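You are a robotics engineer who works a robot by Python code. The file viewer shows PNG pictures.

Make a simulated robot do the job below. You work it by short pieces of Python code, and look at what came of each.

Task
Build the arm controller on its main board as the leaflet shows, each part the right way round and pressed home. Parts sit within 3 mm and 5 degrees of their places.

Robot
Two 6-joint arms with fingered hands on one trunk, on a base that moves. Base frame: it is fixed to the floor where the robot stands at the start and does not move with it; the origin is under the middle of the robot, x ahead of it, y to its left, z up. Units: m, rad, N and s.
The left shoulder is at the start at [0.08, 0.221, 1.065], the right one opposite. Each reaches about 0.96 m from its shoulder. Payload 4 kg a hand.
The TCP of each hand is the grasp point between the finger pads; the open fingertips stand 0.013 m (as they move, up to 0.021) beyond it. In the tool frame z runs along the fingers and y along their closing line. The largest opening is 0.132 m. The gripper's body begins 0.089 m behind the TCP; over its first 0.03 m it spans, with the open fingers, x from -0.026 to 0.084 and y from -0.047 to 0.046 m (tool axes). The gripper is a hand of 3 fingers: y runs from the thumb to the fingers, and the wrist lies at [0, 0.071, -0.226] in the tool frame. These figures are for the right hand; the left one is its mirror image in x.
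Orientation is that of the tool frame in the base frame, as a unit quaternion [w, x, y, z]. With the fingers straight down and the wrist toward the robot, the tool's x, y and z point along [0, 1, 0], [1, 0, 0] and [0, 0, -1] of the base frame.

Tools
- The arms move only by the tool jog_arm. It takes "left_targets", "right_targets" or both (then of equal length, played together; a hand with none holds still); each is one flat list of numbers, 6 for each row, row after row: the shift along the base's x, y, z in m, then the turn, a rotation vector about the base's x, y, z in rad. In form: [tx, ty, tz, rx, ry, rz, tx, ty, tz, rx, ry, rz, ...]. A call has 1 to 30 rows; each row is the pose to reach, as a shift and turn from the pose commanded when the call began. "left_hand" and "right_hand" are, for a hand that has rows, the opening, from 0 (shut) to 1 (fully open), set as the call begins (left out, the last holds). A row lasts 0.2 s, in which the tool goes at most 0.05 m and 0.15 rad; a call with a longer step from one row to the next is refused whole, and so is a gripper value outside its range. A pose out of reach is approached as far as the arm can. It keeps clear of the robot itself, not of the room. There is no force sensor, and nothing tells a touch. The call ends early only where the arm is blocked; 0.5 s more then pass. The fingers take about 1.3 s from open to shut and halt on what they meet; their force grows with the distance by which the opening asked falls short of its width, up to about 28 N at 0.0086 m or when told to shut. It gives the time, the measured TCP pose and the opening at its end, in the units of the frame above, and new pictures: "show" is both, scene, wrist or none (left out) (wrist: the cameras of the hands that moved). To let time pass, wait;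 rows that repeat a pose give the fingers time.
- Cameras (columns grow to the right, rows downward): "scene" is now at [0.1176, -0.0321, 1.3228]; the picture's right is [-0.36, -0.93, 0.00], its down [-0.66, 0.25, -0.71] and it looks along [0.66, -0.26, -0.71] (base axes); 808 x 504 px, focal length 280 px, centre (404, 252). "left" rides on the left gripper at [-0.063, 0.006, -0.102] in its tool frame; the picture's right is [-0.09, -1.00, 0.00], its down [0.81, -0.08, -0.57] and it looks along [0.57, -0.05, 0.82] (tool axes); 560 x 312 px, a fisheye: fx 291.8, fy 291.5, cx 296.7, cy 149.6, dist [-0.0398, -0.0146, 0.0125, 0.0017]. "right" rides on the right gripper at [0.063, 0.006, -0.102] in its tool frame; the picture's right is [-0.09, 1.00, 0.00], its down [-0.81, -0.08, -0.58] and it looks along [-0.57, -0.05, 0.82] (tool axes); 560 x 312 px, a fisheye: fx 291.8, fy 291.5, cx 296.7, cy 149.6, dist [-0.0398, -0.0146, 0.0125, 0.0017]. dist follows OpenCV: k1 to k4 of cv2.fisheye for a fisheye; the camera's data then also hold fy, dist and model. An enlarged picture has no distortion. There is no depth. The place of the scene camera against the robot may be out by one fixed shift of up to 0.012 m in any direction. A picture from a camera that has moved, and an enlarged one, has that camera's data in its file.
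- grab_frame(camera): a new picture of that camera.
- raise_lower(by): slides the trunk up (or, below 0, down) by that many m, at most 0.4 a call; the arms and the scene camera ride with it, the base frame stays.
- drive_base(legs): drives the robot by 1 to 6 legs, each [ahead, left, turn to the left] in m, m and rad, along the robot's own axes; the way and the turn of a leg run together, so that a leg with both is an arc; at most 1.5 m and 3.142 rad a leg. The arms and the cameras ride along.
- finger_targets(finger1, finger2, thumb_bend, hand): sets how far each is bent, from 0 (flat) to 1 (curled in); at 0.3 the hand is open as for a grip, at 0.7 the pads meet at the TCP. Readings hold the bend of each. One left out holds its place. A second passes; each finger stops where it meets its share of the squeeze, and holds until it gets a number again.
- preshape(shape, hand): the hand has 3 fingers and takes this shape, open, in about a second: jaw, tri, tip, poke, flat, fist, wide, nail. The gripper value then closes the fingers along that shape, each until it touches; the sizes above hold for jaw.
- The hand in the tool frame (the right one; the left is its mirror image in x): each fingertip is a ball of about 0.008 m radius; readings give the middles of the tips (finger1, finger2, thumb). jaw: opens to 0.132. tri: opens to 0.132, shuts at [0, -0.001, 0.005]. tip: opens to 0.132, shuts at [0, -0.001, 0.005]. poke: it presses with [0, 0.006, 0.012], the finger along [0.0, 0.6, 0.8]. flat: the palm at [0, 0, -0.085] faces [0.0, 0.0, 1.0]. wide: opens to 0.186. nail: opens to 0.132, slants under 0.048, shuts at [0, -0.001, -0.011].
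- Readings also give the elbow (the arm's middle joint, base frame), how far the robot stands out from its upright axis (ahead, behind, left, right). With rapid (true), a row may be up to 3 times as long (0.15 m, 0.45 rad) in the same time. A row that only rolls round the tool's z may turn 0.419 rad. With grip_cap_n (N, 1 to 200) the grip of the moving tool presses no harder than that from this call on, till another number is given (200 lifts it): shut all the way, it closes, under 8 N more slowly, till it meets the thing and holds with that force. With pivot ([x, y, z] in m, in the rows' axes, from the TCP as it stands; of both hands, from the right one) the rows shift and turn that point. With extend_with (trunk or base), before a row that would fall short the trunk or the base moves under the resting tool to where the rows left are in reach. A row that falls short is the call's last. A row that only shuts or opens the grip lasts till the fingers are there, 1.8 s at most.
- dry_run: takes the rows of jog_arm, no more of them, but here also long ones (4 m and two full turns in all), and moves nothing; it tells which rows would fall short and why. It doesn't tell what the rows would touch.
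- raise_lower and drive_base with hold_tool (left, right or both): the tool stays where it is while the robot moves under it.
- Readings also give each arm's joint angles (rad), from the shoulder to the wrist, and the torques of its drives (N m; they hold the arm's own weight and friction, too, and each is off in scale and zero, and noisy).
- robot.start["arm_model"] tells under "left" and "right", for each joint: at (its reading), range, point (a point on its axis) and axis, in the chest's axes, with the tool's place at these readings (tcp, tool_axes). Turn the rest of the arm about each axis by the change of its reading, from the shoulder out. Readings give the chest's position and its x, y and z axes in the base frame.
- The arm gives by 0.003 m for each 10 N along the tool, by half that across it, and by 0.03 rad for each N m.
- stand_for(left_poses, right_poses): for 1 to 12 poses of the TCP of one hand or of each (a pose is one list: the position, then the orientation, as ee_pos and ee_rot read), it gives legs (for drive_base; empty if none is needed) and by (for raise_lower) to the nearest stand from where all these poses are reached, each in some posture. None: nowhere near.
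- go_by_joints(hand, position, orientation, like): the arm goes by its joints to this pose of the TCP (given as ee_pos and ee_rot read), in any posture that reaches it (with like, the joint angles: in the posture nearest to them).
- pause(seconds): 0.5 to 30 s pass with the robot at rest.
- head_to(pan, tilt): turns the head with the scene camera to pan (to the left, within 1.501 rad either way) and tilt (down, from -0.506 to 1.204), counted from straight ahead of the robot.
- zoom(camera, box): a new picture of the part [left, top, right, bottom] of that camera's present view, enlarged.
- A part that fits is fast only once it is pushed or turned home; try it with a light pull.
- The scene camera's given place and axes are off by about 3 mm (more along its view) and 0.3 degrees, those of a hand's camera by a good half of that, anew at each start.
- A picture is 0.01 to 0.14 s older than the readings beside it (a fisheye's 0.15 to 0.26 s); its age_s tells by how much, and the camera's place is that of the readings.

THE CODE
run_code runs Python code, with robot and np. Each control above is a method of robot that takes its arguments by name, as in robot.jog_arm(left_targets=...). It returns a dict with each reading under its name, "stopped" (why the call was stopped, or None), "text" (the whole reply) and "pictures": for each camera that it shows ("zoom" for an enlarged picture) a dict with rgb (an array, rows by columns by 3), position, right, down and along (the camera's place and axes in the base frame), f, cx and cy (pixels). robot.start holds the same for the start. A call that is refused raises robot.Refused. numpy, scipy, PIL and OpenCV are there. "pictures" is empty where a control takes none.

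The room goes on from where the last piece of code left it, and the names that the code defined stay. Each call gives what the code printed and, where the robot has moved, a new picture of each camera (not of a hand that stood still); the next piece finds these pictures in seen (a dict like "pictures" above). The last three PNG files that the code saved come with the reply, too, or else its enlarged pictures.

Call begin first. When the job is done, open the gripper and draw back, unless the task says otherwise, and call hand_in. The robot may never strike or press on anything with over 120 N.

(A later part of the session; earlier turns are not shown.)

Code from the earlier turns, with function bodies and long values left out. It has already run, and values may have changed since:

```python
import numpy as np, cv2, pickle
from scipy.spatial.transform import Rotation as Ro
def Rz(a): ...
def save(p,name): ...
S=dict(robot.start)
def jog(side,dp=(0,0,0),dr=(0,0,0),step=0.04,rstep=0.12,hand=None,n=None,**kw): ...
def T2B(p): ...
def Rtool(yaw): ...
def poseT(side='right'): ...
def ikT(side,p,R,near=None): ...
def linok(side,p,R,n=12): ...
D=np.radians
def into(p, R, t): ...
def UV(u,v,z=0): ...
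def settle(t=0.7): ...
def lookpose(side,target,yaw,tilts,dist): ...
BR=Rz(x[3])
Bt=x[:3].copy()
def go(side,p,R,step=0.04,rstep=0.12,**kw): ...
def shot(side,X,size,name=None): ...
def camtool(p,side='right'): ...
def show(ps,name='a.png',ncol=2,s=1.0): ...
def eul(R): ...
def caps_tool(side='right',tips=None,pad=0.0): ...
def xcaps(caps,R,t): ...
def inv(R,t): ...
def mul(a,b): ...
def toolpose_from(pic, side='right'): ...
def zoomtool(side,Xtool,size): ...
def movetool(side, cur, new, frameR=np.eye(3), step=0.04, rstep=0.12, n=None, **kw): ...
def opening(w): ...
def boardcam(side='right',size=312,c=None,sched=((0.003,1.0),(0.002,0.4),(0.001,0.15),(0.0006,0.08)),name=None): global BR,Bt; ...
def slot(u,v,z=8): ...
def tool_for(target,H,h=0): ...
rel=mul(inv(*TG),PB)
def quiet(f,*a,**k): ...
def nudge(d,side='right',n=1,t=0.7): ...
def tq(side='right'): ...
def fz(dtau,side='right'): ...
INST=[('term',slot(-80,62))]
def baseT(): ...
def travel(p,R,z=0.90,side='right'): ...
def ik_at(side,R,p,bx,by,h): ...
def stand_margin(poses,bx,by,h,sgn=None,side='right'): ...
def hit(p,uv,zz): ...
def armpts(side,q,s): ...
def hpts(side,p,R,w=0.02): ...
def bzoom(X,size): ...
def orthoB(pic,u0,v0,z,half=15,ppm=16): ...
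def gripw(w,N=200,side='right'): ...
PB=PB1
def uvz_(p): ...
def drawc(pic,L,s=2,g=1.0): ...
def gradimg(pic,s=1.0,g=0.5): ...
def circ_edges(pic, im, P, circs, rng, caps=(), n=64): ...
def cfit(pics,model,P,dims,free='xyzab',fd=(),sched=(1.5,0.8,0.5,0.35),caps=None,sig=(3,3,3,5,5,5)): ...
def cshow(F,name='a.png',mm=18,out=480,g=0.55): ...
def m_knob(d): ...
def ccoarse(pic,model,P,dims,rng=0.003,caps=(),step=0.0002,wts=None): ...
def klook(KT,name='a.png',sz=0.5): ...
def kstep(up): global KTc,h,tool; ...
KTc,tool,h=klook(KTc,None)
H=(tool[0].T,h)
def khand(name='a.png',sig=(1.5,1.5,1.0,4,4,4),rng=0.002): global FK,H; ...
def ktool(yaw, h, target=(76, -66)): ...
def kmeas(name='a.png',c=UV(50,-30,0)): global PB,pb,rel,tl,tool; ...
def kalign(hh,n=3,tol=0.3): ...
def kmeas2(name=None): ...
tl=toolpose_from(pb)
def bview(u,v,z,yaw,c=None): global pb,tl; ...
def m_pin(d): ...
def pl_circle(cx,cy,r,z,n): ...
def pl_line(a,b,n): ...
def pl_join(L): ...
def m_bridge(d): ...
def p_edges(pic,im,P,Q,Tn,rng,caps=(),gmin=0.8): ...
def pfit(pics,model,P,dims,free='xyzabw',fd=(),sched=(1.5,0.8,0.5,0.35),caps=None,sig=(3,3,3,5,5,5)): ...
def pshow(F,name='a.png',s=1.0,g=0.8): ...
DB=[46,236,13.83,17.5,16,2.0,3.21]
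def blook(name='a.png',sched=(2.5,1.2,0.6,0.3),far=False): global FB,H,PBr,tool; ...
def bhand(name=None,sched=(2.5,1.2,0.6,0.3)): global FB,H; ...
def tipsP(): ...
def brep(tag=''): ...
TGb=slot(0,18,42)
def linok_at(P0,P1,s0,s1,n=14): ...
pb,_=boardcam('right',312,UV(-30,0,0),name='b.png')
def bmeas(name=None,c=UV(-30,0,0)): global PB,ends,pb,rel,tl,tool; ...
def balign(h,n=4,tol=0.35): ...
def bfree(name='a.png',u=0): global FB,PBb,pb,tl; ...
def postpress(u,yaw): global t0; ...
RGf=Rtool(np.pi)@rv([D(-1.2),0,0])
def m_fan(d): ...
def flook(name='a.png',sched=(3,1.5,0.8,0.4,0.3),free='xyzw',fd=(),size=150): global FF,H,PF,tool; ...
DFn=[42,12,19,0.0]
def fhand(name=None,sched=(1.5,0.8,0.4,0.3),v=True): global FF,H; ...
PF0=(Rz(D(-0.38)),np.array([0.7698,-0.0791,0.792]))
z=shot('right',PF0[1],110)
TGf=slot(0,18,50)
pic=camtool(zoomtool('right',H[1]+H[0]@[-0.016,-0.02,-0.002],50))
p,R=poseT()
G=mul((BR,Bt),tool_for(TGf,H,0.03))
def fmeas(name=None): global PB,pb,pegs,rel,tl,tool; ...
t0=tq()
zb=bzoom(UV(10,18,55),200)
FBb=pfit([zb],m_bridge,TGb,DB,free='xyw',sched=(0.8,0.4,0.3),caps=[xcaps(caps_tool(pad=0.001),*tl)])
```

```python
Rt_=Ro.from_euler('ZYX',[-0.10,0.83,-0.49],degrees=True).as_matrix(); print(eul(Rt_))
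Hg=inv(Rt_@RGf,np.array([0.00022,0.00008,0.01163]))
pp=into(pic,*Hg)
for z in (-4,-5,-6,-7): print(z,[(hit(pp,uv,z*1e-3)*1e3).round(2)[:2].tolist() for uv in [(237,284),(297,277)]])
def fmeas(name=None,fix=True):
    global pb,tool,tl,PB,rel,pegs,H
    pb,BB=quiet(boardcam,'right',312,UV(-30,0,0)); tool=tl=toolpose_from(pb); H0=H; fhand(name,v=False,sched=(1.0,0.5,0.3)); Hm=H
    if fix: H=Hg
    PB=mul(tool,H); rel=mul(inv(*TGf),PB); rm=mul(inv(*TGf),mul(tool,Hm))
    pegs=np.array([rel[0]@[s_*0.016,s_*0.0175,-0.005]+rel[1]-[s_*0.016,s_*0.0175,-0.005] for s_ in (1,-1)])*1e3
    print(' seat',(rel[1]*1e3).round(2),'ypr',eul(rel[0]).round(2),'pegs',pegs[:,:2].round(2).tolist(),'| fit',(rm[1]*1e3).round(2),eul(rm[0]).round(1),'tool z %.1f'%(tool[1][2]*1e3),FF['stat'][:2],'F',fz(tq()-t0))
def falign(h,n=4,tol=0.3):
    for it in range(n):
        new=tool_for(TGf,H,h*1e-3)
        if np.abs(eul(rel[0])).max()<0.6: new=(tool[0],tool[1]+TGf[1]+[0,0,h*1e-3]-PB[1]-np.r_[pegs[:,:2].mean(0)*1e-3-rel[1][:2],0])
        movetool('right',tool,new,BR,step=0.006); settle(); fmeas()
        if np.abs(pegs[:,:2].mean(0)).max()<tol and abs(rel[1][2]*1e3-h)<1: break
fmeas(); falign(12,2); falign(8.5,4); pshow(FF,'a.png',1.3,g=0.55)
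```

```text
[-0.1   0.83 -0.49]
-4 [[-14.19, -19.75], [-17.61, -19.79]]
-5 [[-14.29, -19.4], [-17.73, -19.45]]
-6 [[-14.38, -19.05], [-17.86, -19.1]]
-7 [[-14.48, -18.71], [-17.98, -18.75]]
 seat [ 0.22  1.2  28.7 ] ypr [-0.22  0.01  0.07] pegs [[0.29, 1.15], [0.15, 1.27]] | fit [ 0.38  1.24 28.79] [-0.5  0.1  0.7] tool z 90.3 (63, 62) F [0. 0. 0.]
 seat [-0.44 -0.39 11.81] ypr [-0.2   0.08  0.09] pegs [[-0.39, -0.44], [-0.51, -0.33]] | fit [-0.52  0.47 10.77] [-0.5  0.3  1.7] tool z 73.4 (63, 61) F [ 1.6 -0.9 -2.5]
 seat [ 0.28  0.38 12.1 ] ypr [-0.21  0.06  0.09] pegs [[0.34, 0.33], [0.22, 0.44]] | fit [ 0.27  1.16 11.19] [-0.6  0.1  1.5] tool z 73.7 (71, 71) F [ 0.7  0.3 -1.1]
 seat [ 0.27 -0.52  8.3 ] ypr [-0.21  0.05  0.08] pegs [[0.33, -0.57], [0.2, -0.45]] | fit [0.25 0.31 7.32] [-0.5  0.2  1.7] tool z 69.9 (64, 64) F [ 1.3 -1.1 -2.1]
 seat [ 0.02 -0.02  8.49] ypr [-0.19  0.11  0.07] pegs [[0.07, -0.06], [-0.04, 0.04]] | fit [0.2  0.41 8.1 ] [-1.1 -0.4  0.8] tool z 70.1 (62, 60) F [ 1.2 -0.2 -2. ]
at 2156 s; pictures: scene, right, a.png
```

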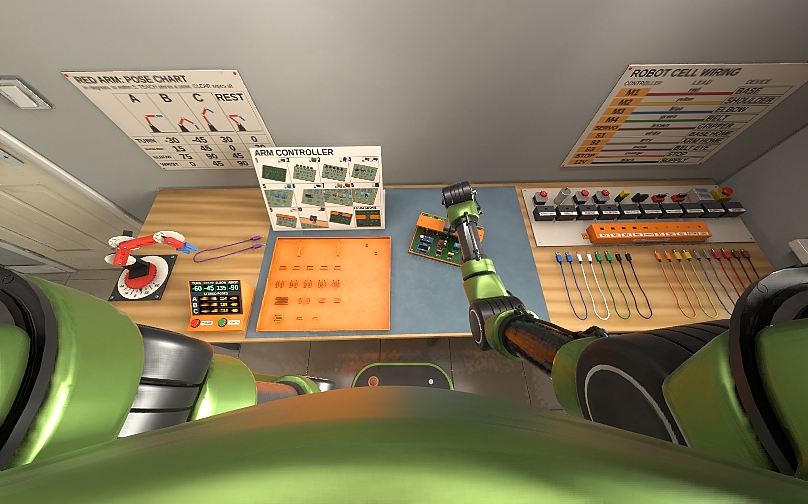

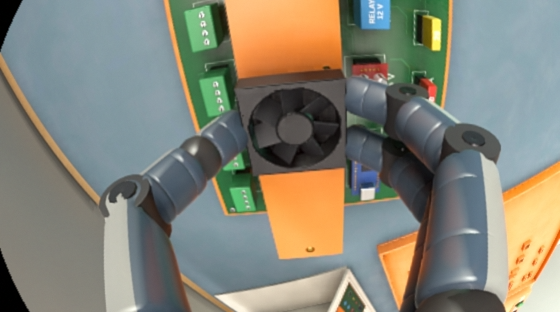

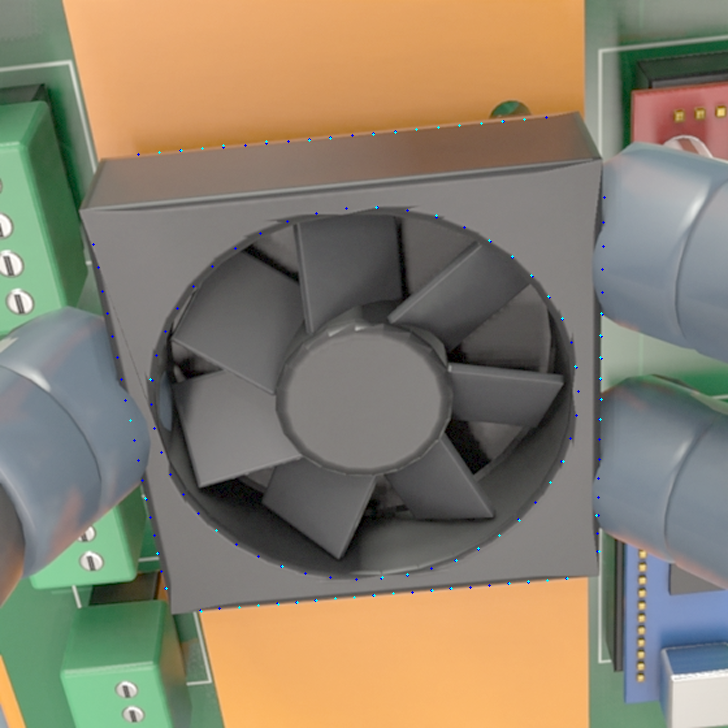

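```python
t0=tq(); ZC=rel[1][2]*1e3
for d in (1.5,1.3,1.3,1.3,1.3):
    c=-pegs[:,:2].mean(0)*0.8*(rel[1][2]>0.0048)
    nudge((c[0],c[1],-d),n=2); ZC-=d; print('cmd %.1f'%ZC,end=''); fmeas()
    if rel[1][2]*1e3-ZC>2.2: break
pshow(FF,'a.png',1.3,g=0.55)
```

```text
cmd 7.0 seat [-0.15 -0.27  7.  ] ypr [-0.2   0.09  0.04] pegs [[-0.1, -0.32], [-0.22, -0.21]] | fit [ 0.03 -0.29  7.13] [-0.7  1.  -0. ] tool z 68.6 (63, 61) F [-1.4 -0.1  1.2]
cmd 5.7 seat [-0.39  0.17  6.29] ypr [-0.2   0.07  0.06] pegs [[-0.33, 0.12], [-0.45, 0.23]] | fit [-0.02  0.91  5.31] [-0.4  1.5  0.8] tool z 67.9 (73, 73) F [-0.6 -0.1  1.2]
cmd 4.4 seat [-0.55  0.56  4.46] ypr [-0.2   0.07  0.06] pegs [[-0.49, 0.51], [-0.61, 0.62]] | fit [-0.2   1.27  3.48] [-0.3  1.6  0.6] tool z 66.1 (76, 76) F [-0.4 -0.2  0.3]
cmd 3.1 seat [-0.41 -0.17  3.29] ypr [-0.19  0.06  0.09] pegs [[-0.36, -0.22], [-0.47, -0.11]] | fit [-0.08  0.59  2.34] [-0.2  1.7  0.9] tool z 64.9 (64, 64) F [0.4 0.3 0.3]
cmd 1.8 seat [-0.    0.4   1.45] ypr [-0.16  0.08  0.08] pegs [[0.04, 0.37], [-0.06, 0.46]] | fit [0.18 0.98 0.72] [-0.4  1.2  0.5] tool z 63.1 (72, 71) F [-1.7  0.4  1. ]
at 2163 s; pictures: scene, right, a.png
```

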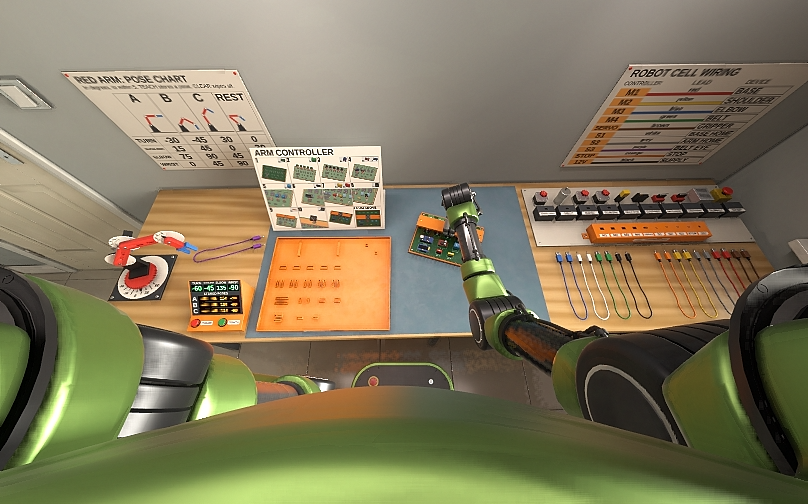

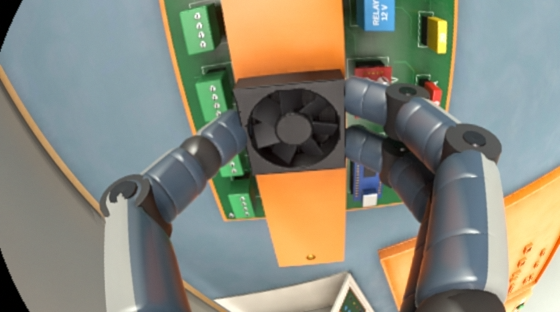

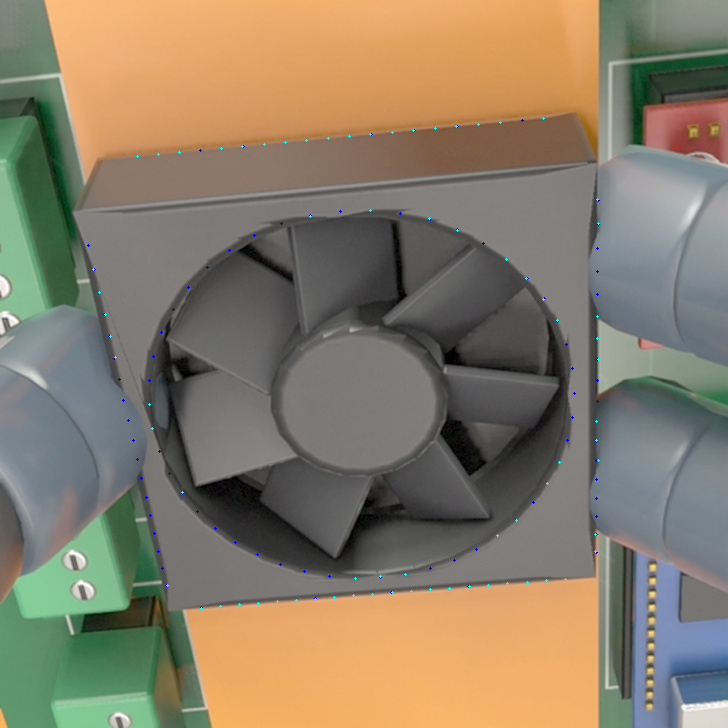

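```python
for d in (2,2,2,2,2):
    nudge((0,0,-d),n=2); ZC-=d; print('cmd %.1f'%ZC,end=''); fmeas(fix=False)
    if fz(tq()-t0)[2]>12: break
print(tipsP().tolist()); pshow(FF,'a.png',1.3,g=0.55)
```

```text
cmd -0.2 seat [ 0.21  0.71 -0.53] ypr [-0.64  0.81  1.54] pegs [[0.34, 0.65], [-0.06, 1.03]] | fit [ 0.21  0.71 -0.53] [-0.6  0.8  1.5] tool z 61.7 (62, 59) F [-1.3  1.3  2.6]
cmd -2.2 seat [ 0.13  0.13 -0.12] ypr [-0.22  0.34  0.08] pegs [[0.16, 0.07], [0.03, 0.2]] | fit [ 0.13  0.13 -0.12] [-0.2  0.3  0.1] tool z 61.1 (78, 78) F [-0.7 -0.4  2.5]
cmd -4.2 seat [ 0.11  0.12 -0.15] ypr [-0.21  0.24 -0.02] pegs [[0.15, 0.06], [0.03, 0.18]] | fit [ 0.11  0.12 -0.15] [-0.2  0.2 -0. ] tool z 60.7 (77, 77) F [-0.5 -1.6  3.8]
cmd -6.2 seat [0.1  0.06 0.07] ypr [-0.25  0.07 -0.21] pegs [[0.17, -0.02], [0.02, 0.12]] | fit [0.1  0.06 0.07] [-0.3  0.1 -0.2] tool z 60.4 (70, 70) F [-4.2 -2.8  9.4]
cmd -8.2 seat [ 0.11  0.02 -0.03] ypr [-0.21  0.14 -0.21] pegs [[0.16, -0.06], [0.04, 0.06]] | fit [ 0.11  0.02 -0.03] [-0.2  0.1 -0.2] tool z 60.0 (84, 83) F [-5.2 -3.  11.7]
[[-26.3, -11.9, 6.3], [-26.6, 11.5, 7.5], [26.5, 0.9, 6.7]]
at 2169 s; pictures: scene, right, a.png
```

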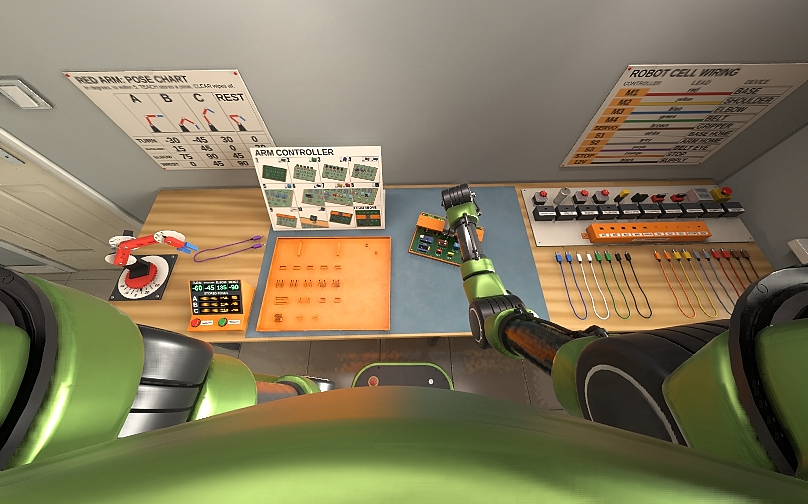

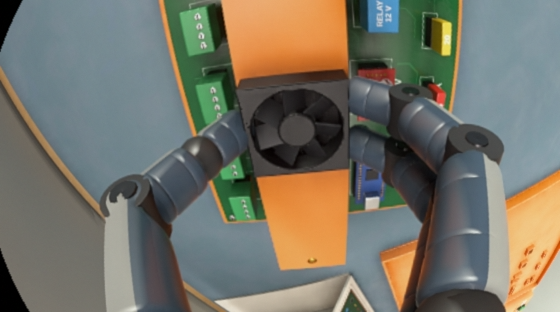

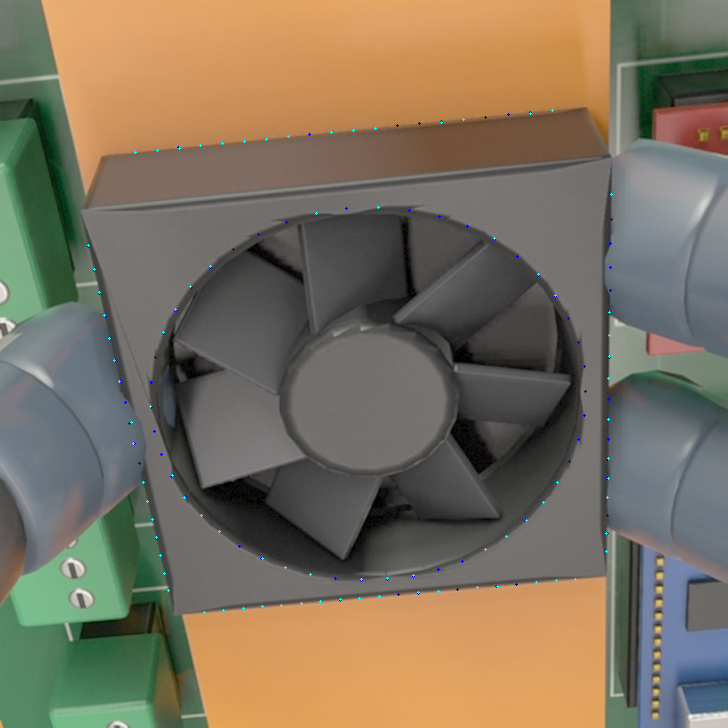

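```python
for d in (5,3,1.5,0.8):
    nudge((0,0,d),n=2); ZC+=d; print('cmd %.1f'%ZC,end=''); fmeas(fix=False)
    if rel[1][2]>0.0008: break
nudge((0,0,-10.5),n=4); ZC-=10.5; print('cmd %.1f'%ZC,end=''); fmeas(fix=False)
```

```text
cmd -3.2 seat [ 0.12  0.09 -0.11] ypr [-0.24  0.14 -0.05] pegs [[0.18, 0.02], [0.04, 0.15]] | fit [ 0.12  0.09 -0.11] [-0.2  0.1 -0. ] tool z 60.6 (74, 74) F [-2.7 -2.1  6.2]
cmd -0.2 seat [ 0.16  0.06 -0.08] ypr [-0.24  0.05 -0.1 ] pegs [[0.23, -0.02], [0.08, 0.12]] | fit [ 0.16  0.06 -0.08] [-0.2  0.1 -0.1] tool z 61.2 (78, 78) F [ 1.9 -1.1 -2. ]
cmd 1.3 seat [ 0.12  0.09 -0.06] ypr [-0.23  0.15 -0.11] pegs [[0.18, 0.01], [0.04, 0.14]] | fit [ 0.12  0.09 -0.06] [-0.2  0.1 -0.1] tool z 61.4 (78, 78) F [-2.2 -1.8  0.7]
cmd 2.1 seat [0.11 0.02 0.06] ypr [-0.22  0.12 -0.06] pegs [[0.16, -0.04], [0.03, 0.08]] | fit [0.11 0.02 0.06] [-0.2  0.1 -0.1] tool z 61.7 (79, 79) F [ 0.  -1.9 -4. ]
cmd -8.4 seat [ 0.71  0.78 -1.38] ypr [-0.33 -1.35  1.04] pegs [[0.91, 0.78], [0.74, 0.97]] | fit [ 0.71  0.78 -1.38] [-0.3 -1.3  1. ] tool z 60.0 (68, 65) F [-4.8 -1.5 10.9]
at 2176 s; pictures: scene, 3807_zoom.png, 3810_zoom.png, 3811_zoom.png
```

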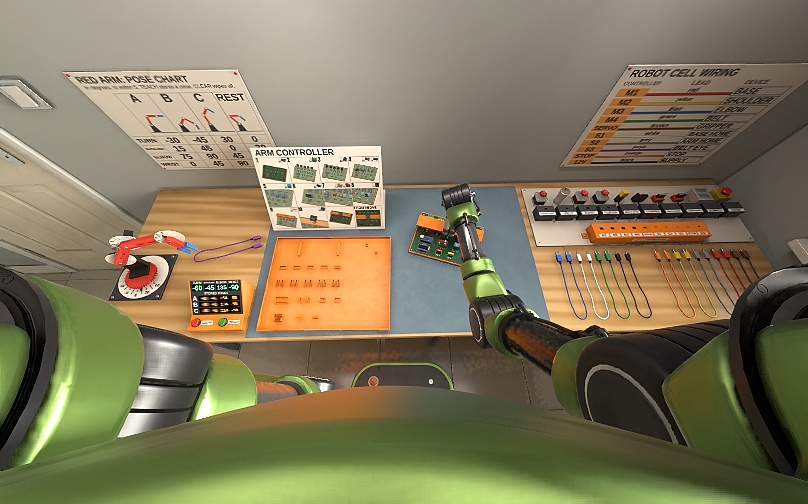

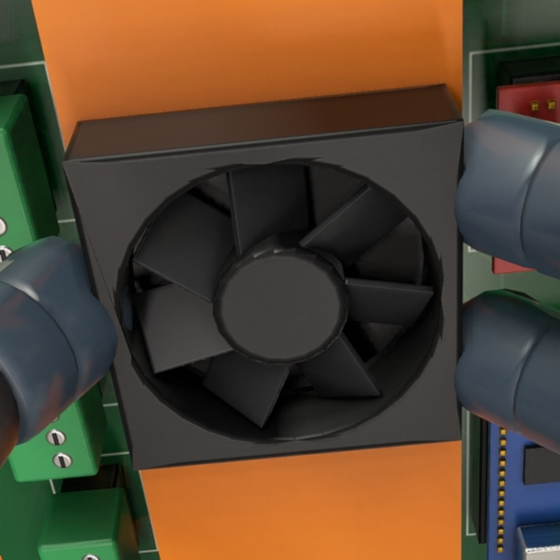

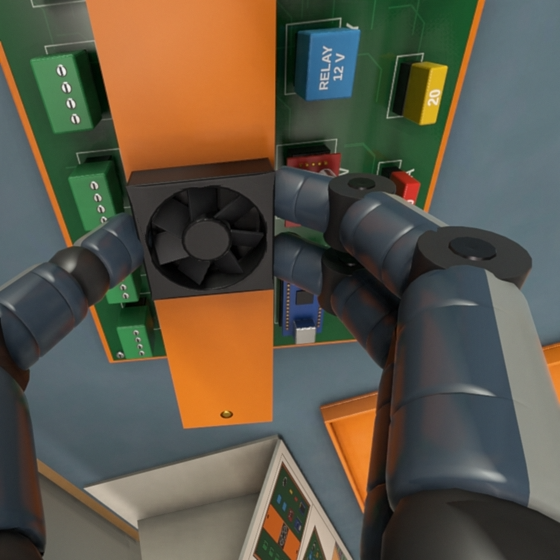

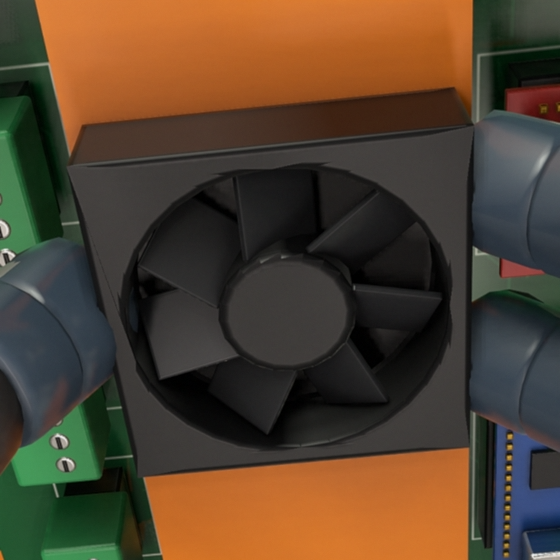

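```python
nudge((0,0,6),n=3); jog('right',hand=opening(0.056),grip_cap_n=200); settle(0.6); nudge((0,0,35),n=4); jog('right',hand=opening(0.09)); settle()
pb,_=boardcam('right',312,UV(-20,0,0)); tl=toolpose_from(pb); caps=[xcaps(caps_tool(pad=0.001),*tl)]
FF=pfit([bzoom(UV(0,18,56),130)],m_fan,TGf,DFn,free='xyzabw',sched=(0.8,0.4,0.3),caps=caps); print('fan',uvz_(FF['t']),eul(FF['R']).round(2),FF['stat']); pshow(FF,'a.png',1.2,g=0.6)
def m_bridge2(d):
    Q,T_=m_bridge(d); k=(Q[:,1]>0.07)|(Q[:,1]<-0.03); return Q[k],T_[k]
FBb=pfit([bzoom(UV(-20,18,50),300)],m_bridge2,TGb,DB,free='xyzabw',sched=(0.8,0.4,0.3),caps=caps); print('bridge',uvz_(FBb['t']),eul(FBb['R']).round(2),FBb['stat']); pshow(FBb,'b.png',1.2)
```

```text
board: n 383 inl 367 res 0.030 shift mm [ 0.9  0.6 -0.4] rot [-0.01 -0.   -0.05]
fan (np.float64(-0.1), np.float64(18.1), np.float64(50.0)) [-0.21  0.08  0.14] (96, 96, 0.01)
bridge (np.float64(0.6), np.float64(18.1), np.float64(42.7)) [ 0.01 -0.07  0.01] (74, 71, 0.017)
at 2183 s; pictures: scene, right, a.png, b.png
```

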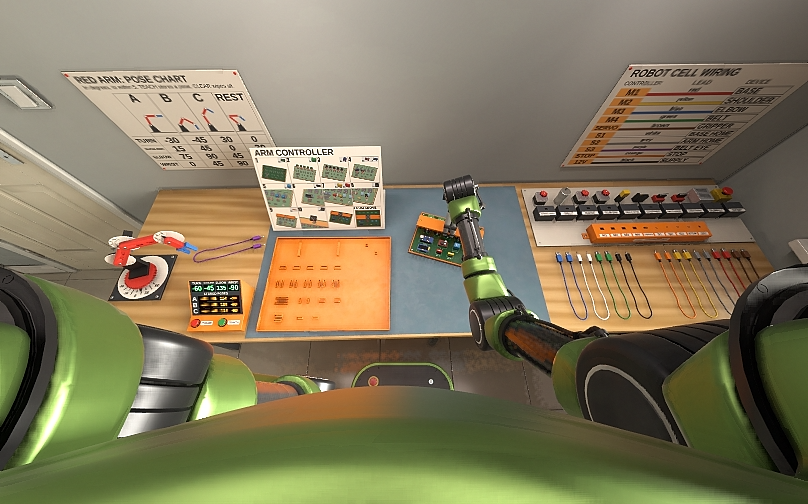

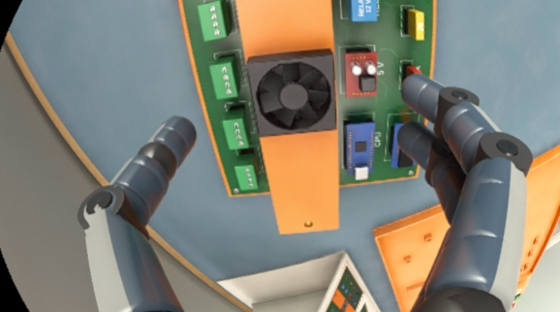

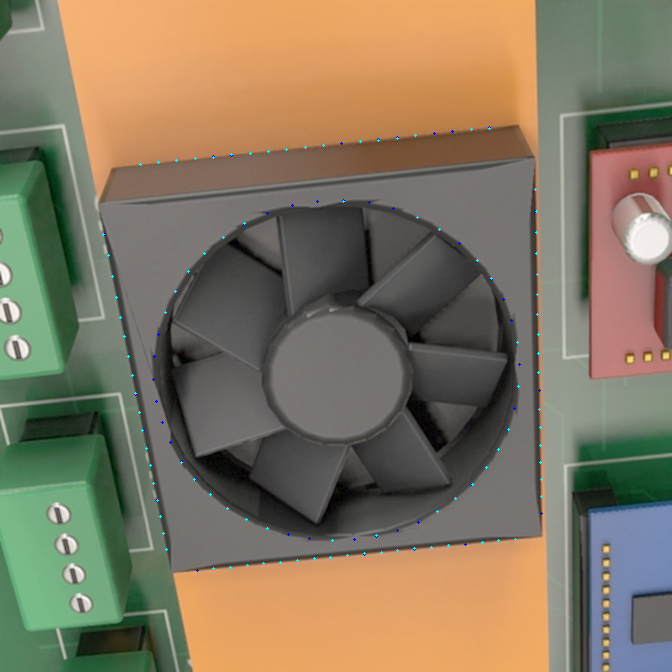

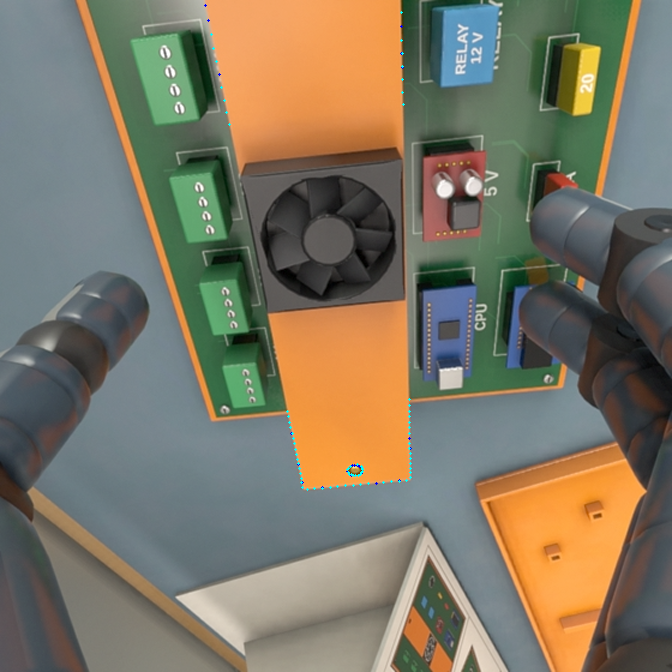

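```python
p,R=poseT(); go('right',[p[0],p[1],0.915],R,step=0.02); jog('right',hand=1.0)
pL,RL=lookpose('right',BR@UV(0,-30,15)+Bt,80,(0,-38),0.27); print(pL, uvz_(BR.T@(pL-Bt)))
pL[2]=0.86
hp=hpts('right',pL,RL,0.132); print('lowest',np.array(hp)[:,2].min() if not isinstance(hp,tuple) else [np.shape(x) for x in hp])
pm=np.array([pL[0],pL[1],0.915]); print(linok('right',pm,Rtool(D(110))),linok('right',pm,RL),ikT('right',pL,RL)[1])
print([ (s_,round(ik_at('right',RL,pL,*s_)[1],2)) for s_ in [(0.2,-0.19,1.46),(0.2,-0.1,1.46),(0.2,-0.04,1.46),(0.14,-0.1,1.46),(0.2,-0.19,1.52)]])
```

```text
[ 0.638  -0.316   0.8458] (np.float64(10.0), np.float64(-175.3), np.float64(52.2))
lowest 0.8363596773917983
0.16386169866306433 0.17866248748861957 0.2753315908854532
[((0.2, -0.19, 1.46), np.float64(0.28)), ((0.2, -0.1, 1.46), np.float64(0.52)), ((0.2, -0.04, 1.46), np.float64(0.69)), ((0.14, -0.1, 1.46), np.float64(0.56)), ((0.2, -0.19, 1.52), np.float64(0.39))]
at 2185 s; pictures: scene, right
```

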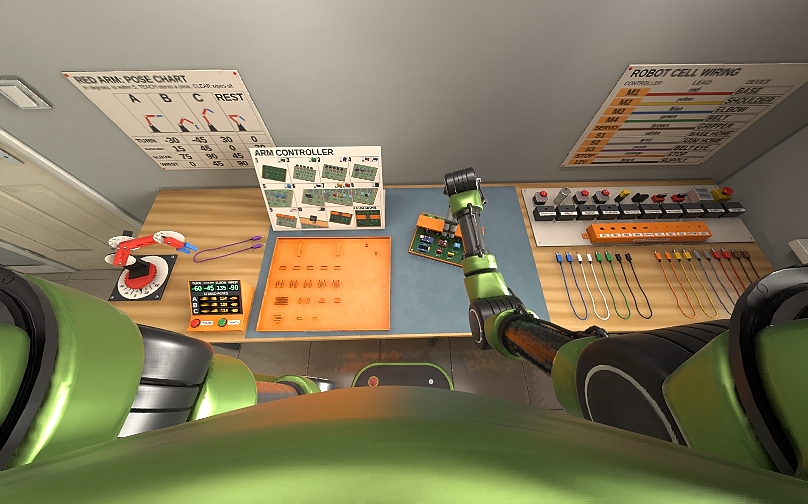

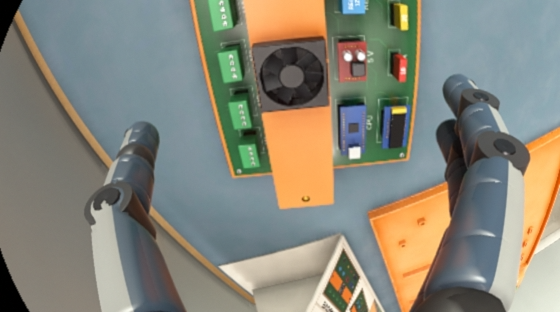

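```python
s0=np.r_[baseT()[:2],S['chest position'][2]]; q,m=ik_at('right',RL,pL,*s0); _,_,pts=armpts('right',q,s0); print(pts.round(3))
assert pts[:,2].min()>0.90
go('right',pm,Rtool(D(110)),step=0.03); go('right',pm,RL,step=0.03,rstep=0.1); go('right',pL,RL,step=0.02); settle()
W1=shot('right',BR@UV(0,-20,25)+Bt,290); Ws=[shot('right',BR@UV(u,-35,22)+Bt,125) for u in (-75,0,80)]
save(cv2.resize(np.ascontiguousarray(W1['rgb'][::-1,::-1]).astype(np.uint8),None,fx=1.5,fy=1.5,interpolation=cv2.INTER_CUBIC),'a.png')
show([np.ascontiguousarray((255*(w['rgb'][::-1,::-1]/255.)**0.7)) for w in Ws],'b.png',ncol=3)
```

```text
[[ 0.279 -0.414  1.564]
 [ 0.28  -0.414  1.461]
 [ 0.262 -0.428  1.35 ]
 [ 0.25  -0.439  1.086]
 [ 0.334 -0.37   1.045]
 [ 0.514 -0.223  1.038]
 [ 0.538 -0.273  0.995]]
at 2191 s; pictures: scene, right, a.png, b.png
```

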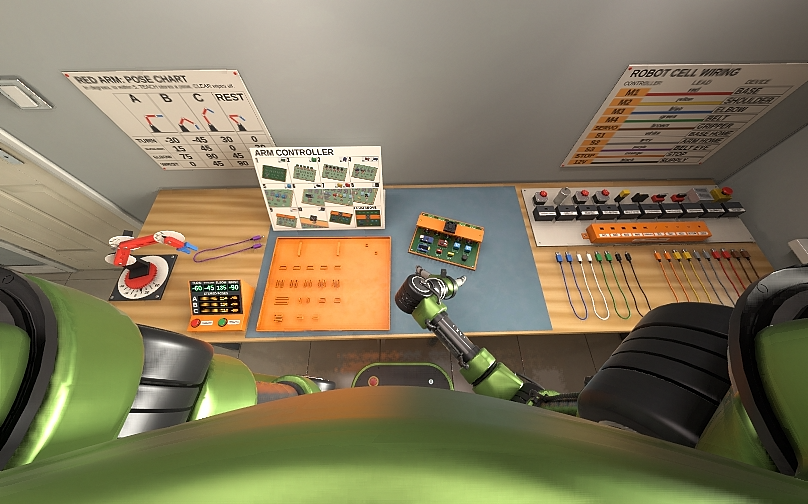

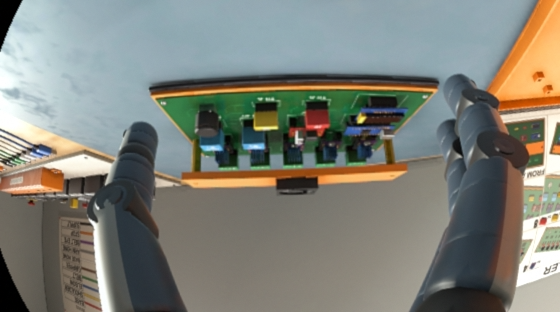

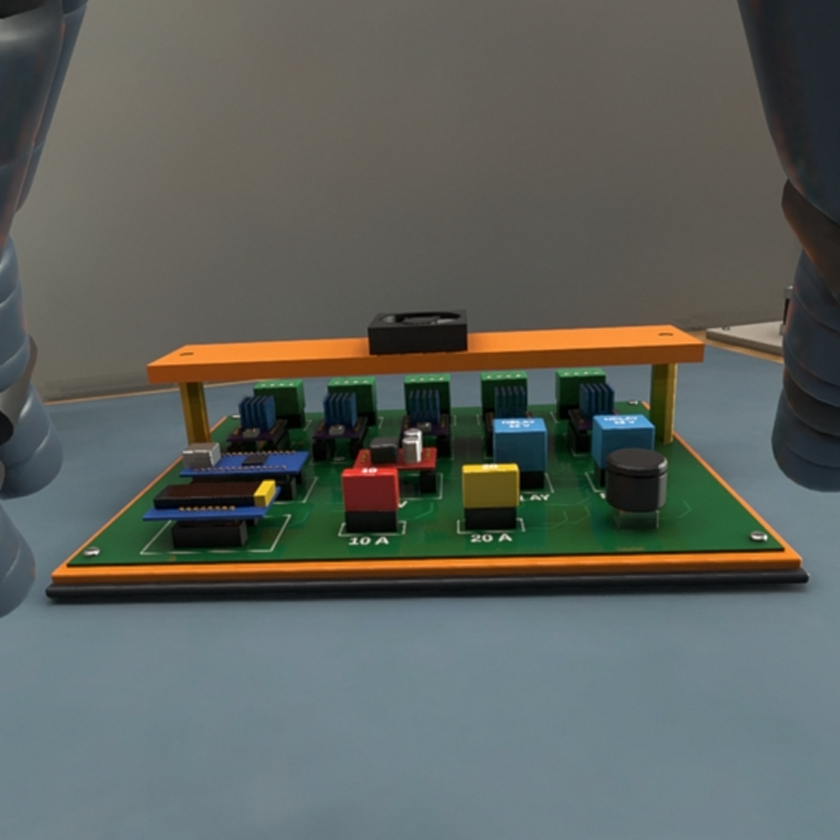

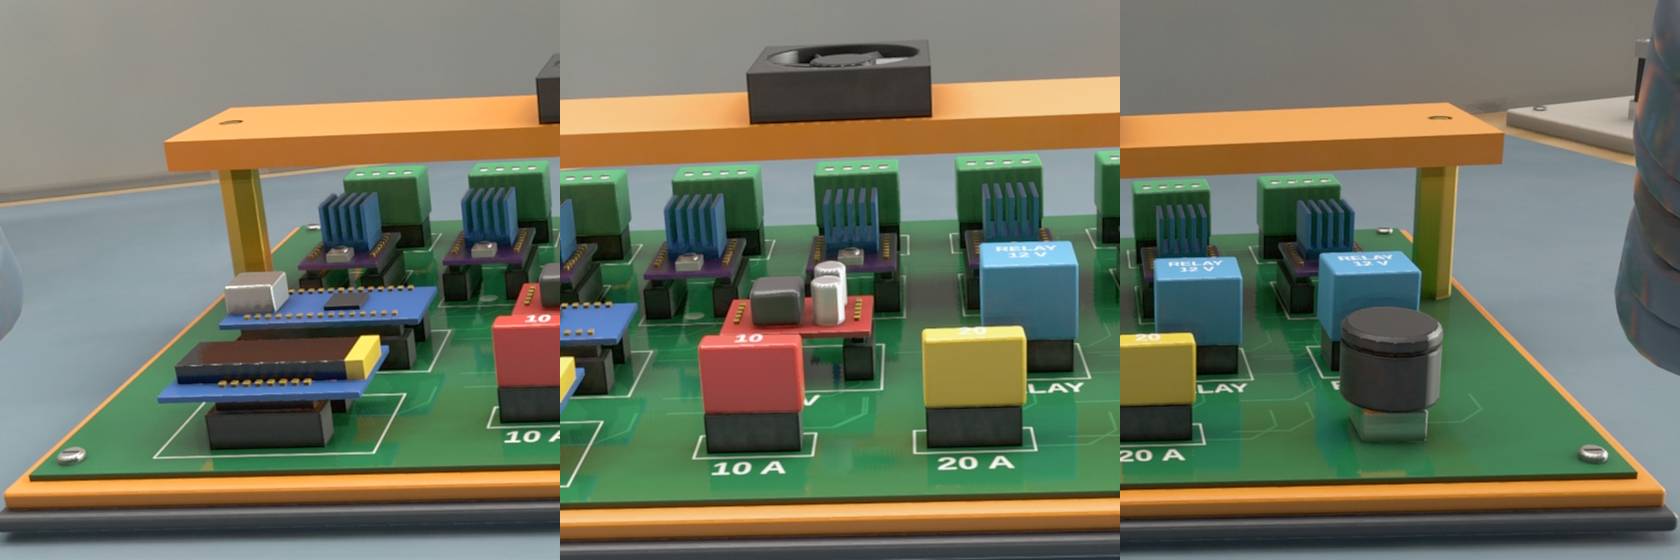

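```python
Ws=[shot('right',BR@UV(u,v,10)+Bt,sz) for u,v,sz in [(-76,-66,70),(-60,-34,60),(-5,-34,55),(76,-66,55)]]
show([np.ascontiguousarray((255*(w['rgb'][::-1,::-1]/255.)**0.5)) for w in Ws],'a.png',ncol=2)
print([(k,uvz_(T_[1]),eul(T_[0]).round(1).tolist()) for k,T_ in INST])
```

```text
[('term', (np.float64(-80.0), np.float64(62.0), np.float64(8.0)), [0.0, 0.0, 0.0]), ('term', (np.float64(-40.0), np.float64(62.0), np.float64(8.0)), [0.0, 0.0, 0.0]), ('term', (np.float64(-0.0), np.float64(62.0), np.float64(8.0)), [0.0, 0.0, 0.0]), ('term', (np.float64(40.0), np.float64(62.0), np.float64(8.0)), [0.0, 0.0, 0.0]), ('term', (np.float64(80.0), np.float64(62.0), np.float64(8.0)), [0.0, 0.0, 0.0]), ('drv', (np.float64(-80.0), np.float64(18.0), np.float64(10.6)), [0.0, 0.0, 0.0]), ('drv', (np.float64(80.0), np.float64(18.0), np.float64(10.6)), [0.0, 0.0, 0.0]), ('drv', (np.float64(40.0), np.float64(18.0), np.float64(10.6)), [0.0, 0.0, 0.0]), ('drv', (np.float64(-0.0), np.float64(18.0), np.float64(10.6)), [0.0, 0.0, 0.0]), ('drv', (np.float64(-40.0), np.float64(18.0), np.float64(10.6)), [0.0, 0.0, 0.0]), ('nano', (np.float64(-72.0), np.float64(-28.0), np.float64(11.2)), [0.0, 0.0, 0.0]), ('buck', (np.float64(-10.0), np.float64(-28.0), np.float64(11.2)), [0.0, 0.0, 0.0]), ('relay', (np.float64(40.0), np.float64(-28.0), np.float64(7.5)), [0.0, 0.0, 0.0]), ('relay', (np.float64(80.0), np.float64(-28.0), np.float64(7.5)), [0.0, 0.0, 0.0]), ('oled', (np.float64(-72.0), np.float64(-67.0), np.float64(11.2)), [0.0, 0.0, 0.0]), ('fuser', (np.float64(-16.0), np.float64(-66.0), np.float64(8.0)), [0.0, 0.0, 0.0]), ('fusey', (np.float64(26.0), np.float64(-66.0), np.float64(7.5)), [0.0, 0.0, 0.0])]
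at 2191 s; pictures: a.png
```

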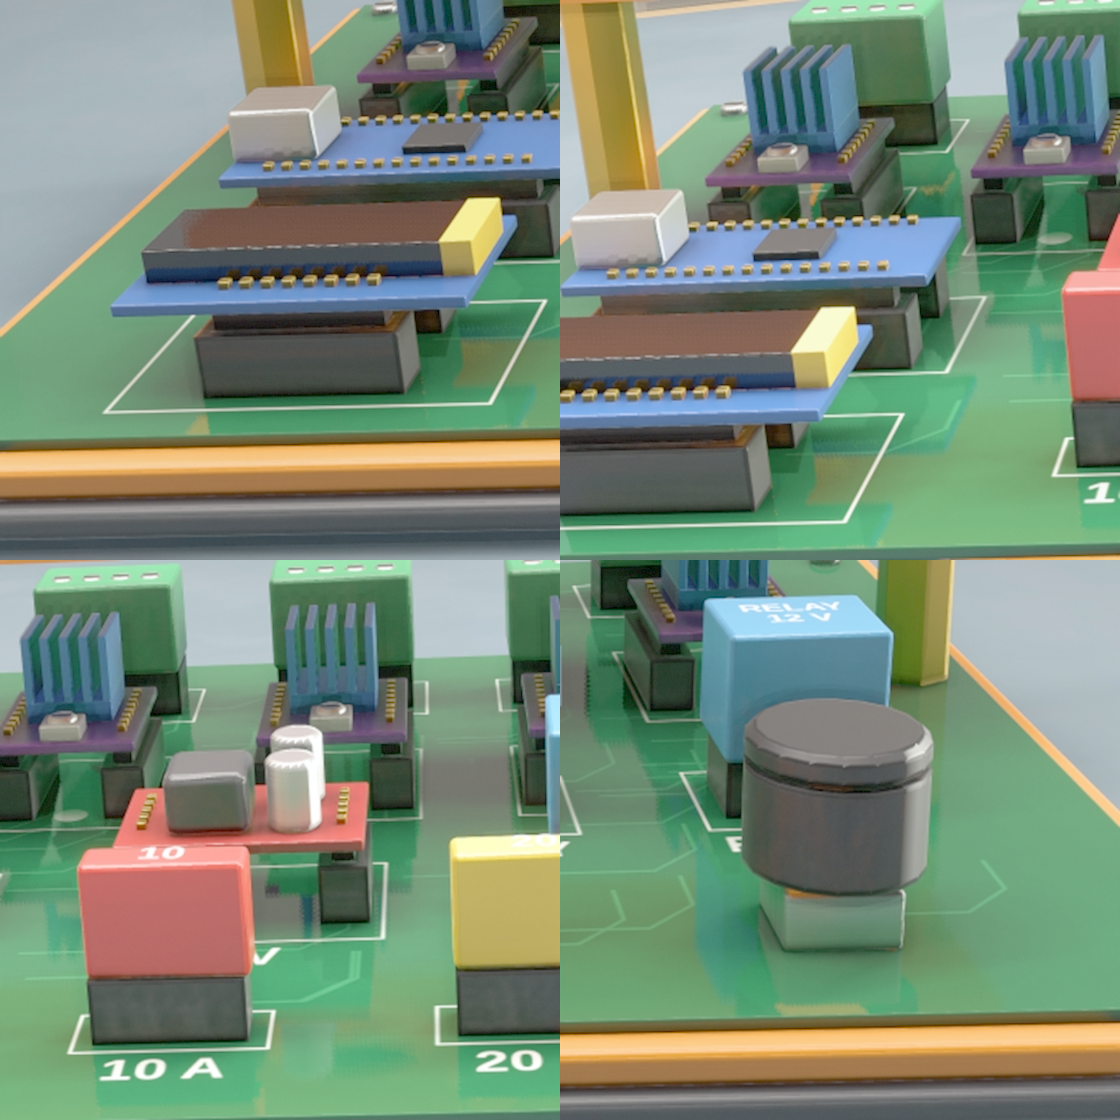

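```python
go('right',pm,RL,step=0.02); go('right',pm,Rtool(D(110)),step=0.03,rstep=0.1)
travel(BR@UV(-10,-15,95)+Bt,BR@Rtool(D(105)),z=0.915); settle()
pb,_=boardcam('right',312,UV(0,-40,0)); tl=toolpose_from(pb)
ims=[]
for u,v,z in [(-16,-66,21.3),(26,-66,21.3),(40,-28,24.3),(80,-28,24.3)]:
    pic=bzoom(UV(u,v,z),55); ims.append(orthoB(pic,u,v,z,half=15,ppm=18))
show(ims,'a.png',ncol=2)
top=bzoom(UV(0,-30,10),312); save(cv2.resize(np.ascontiguousarray(top['rgb'][::-1,::-1]).astype(np.uint8),None,fx=1.5,fy=1.5,interpolation=cv2.INTER_CUBIC),'b.png')
```

```text
board: n 405 inl 391 res 0.019 shift mm [-0.2  0.4  0.2] rot [-0.03 -0.02 -0.02]
at 2197 s; pictures: scene, right, a.png, b.png
```

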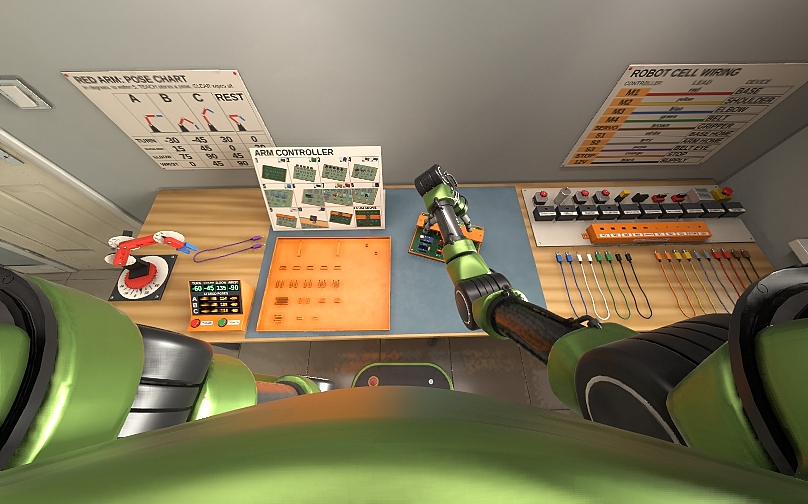

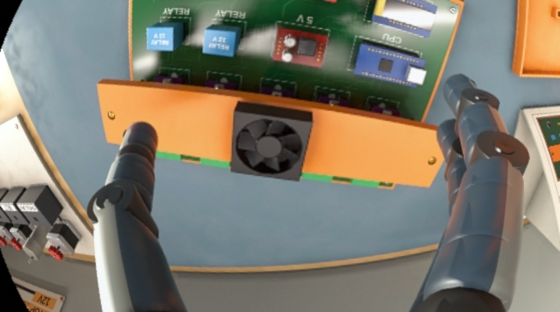

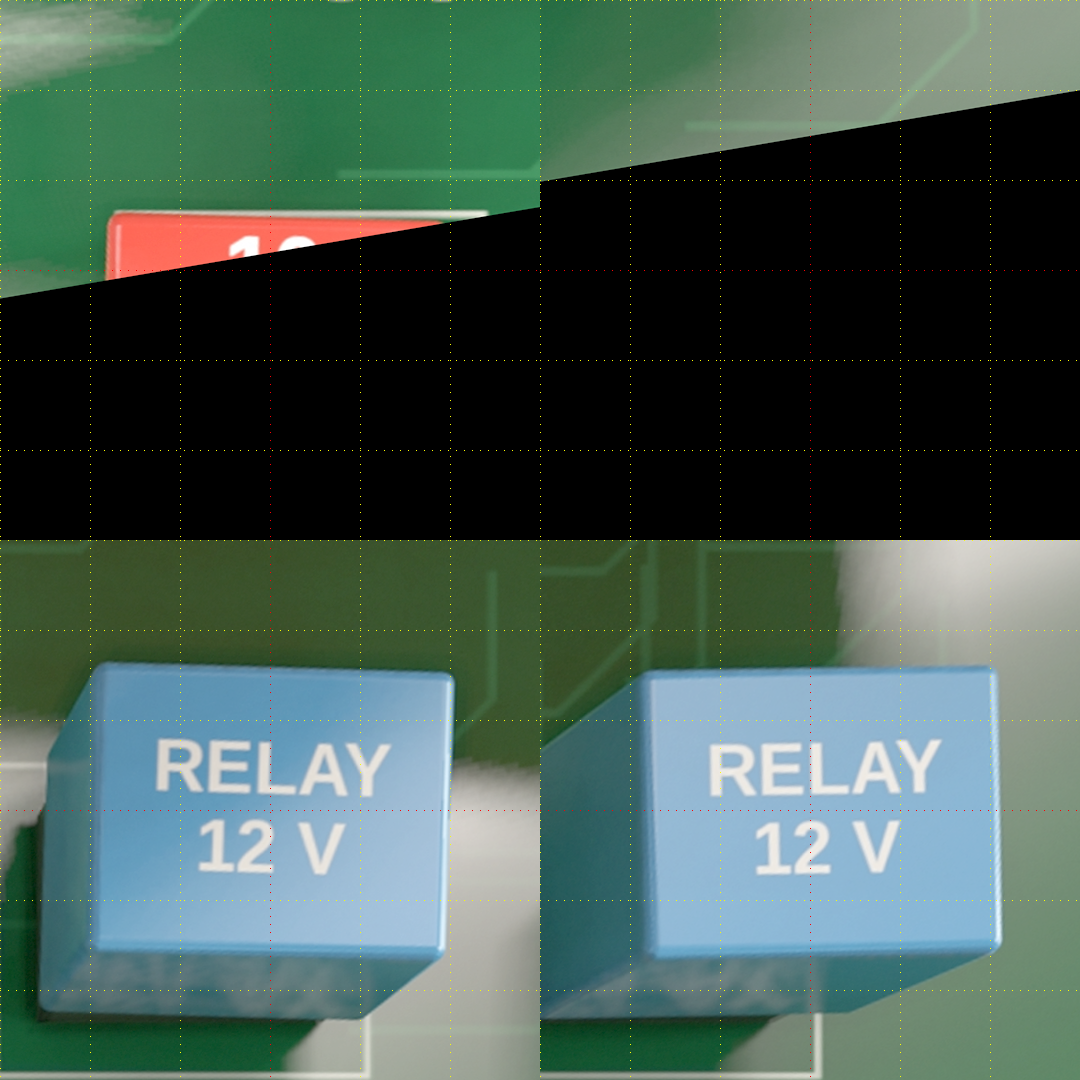

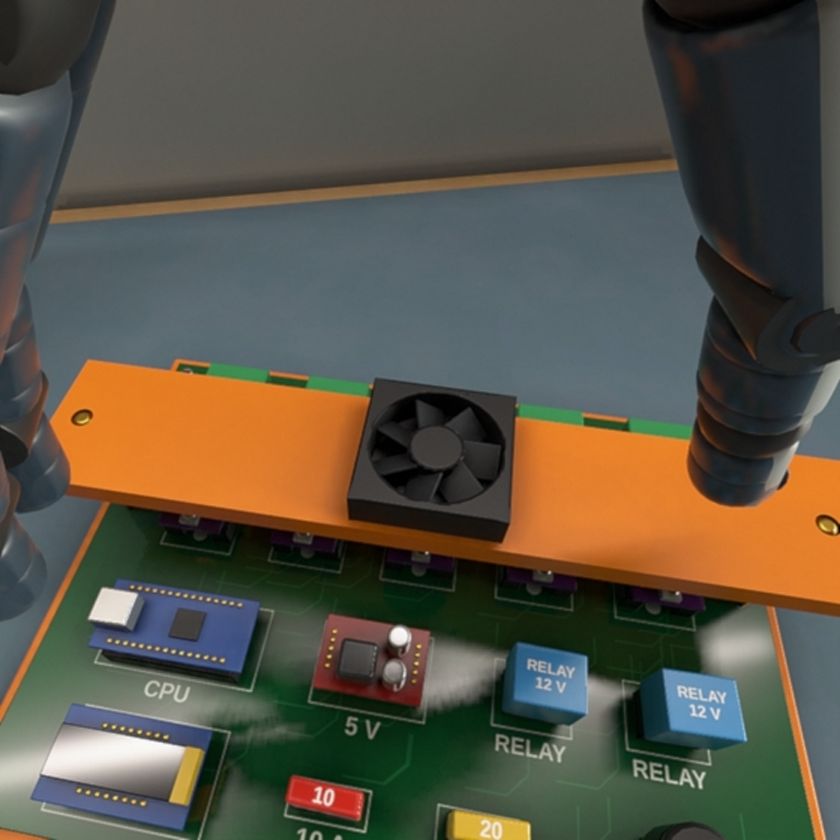

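```python
go('right',BR@UV(0,-70,95)+Bt,BR@Rtool(D(100)),step=0.03); settle()
pb,_=boardcam('right',312,UV(0,-50,0)); tl=toolpose_from(pb)
ims=[]
for u,v,z,hf in [(-16,-66,21.3,15),(26,-66,21.3,15),(-72,-67,12.8,30),(76,-66,23.2,15)]:
    pic=bzoom(UV(u,v,z),55*hf/15); ims.append(orthoB(pic,u,v,z,half=hf,ppm=270//hf))
show(ims,'a.png',ncol=2)
```

```text
board: n 366 inl 341 res 0.031 shift mm [ 1.2 -0.2  0.2] rot [0.09 0.07 0.  ]
at 2199 s; pictures: scene, right, a.png
```

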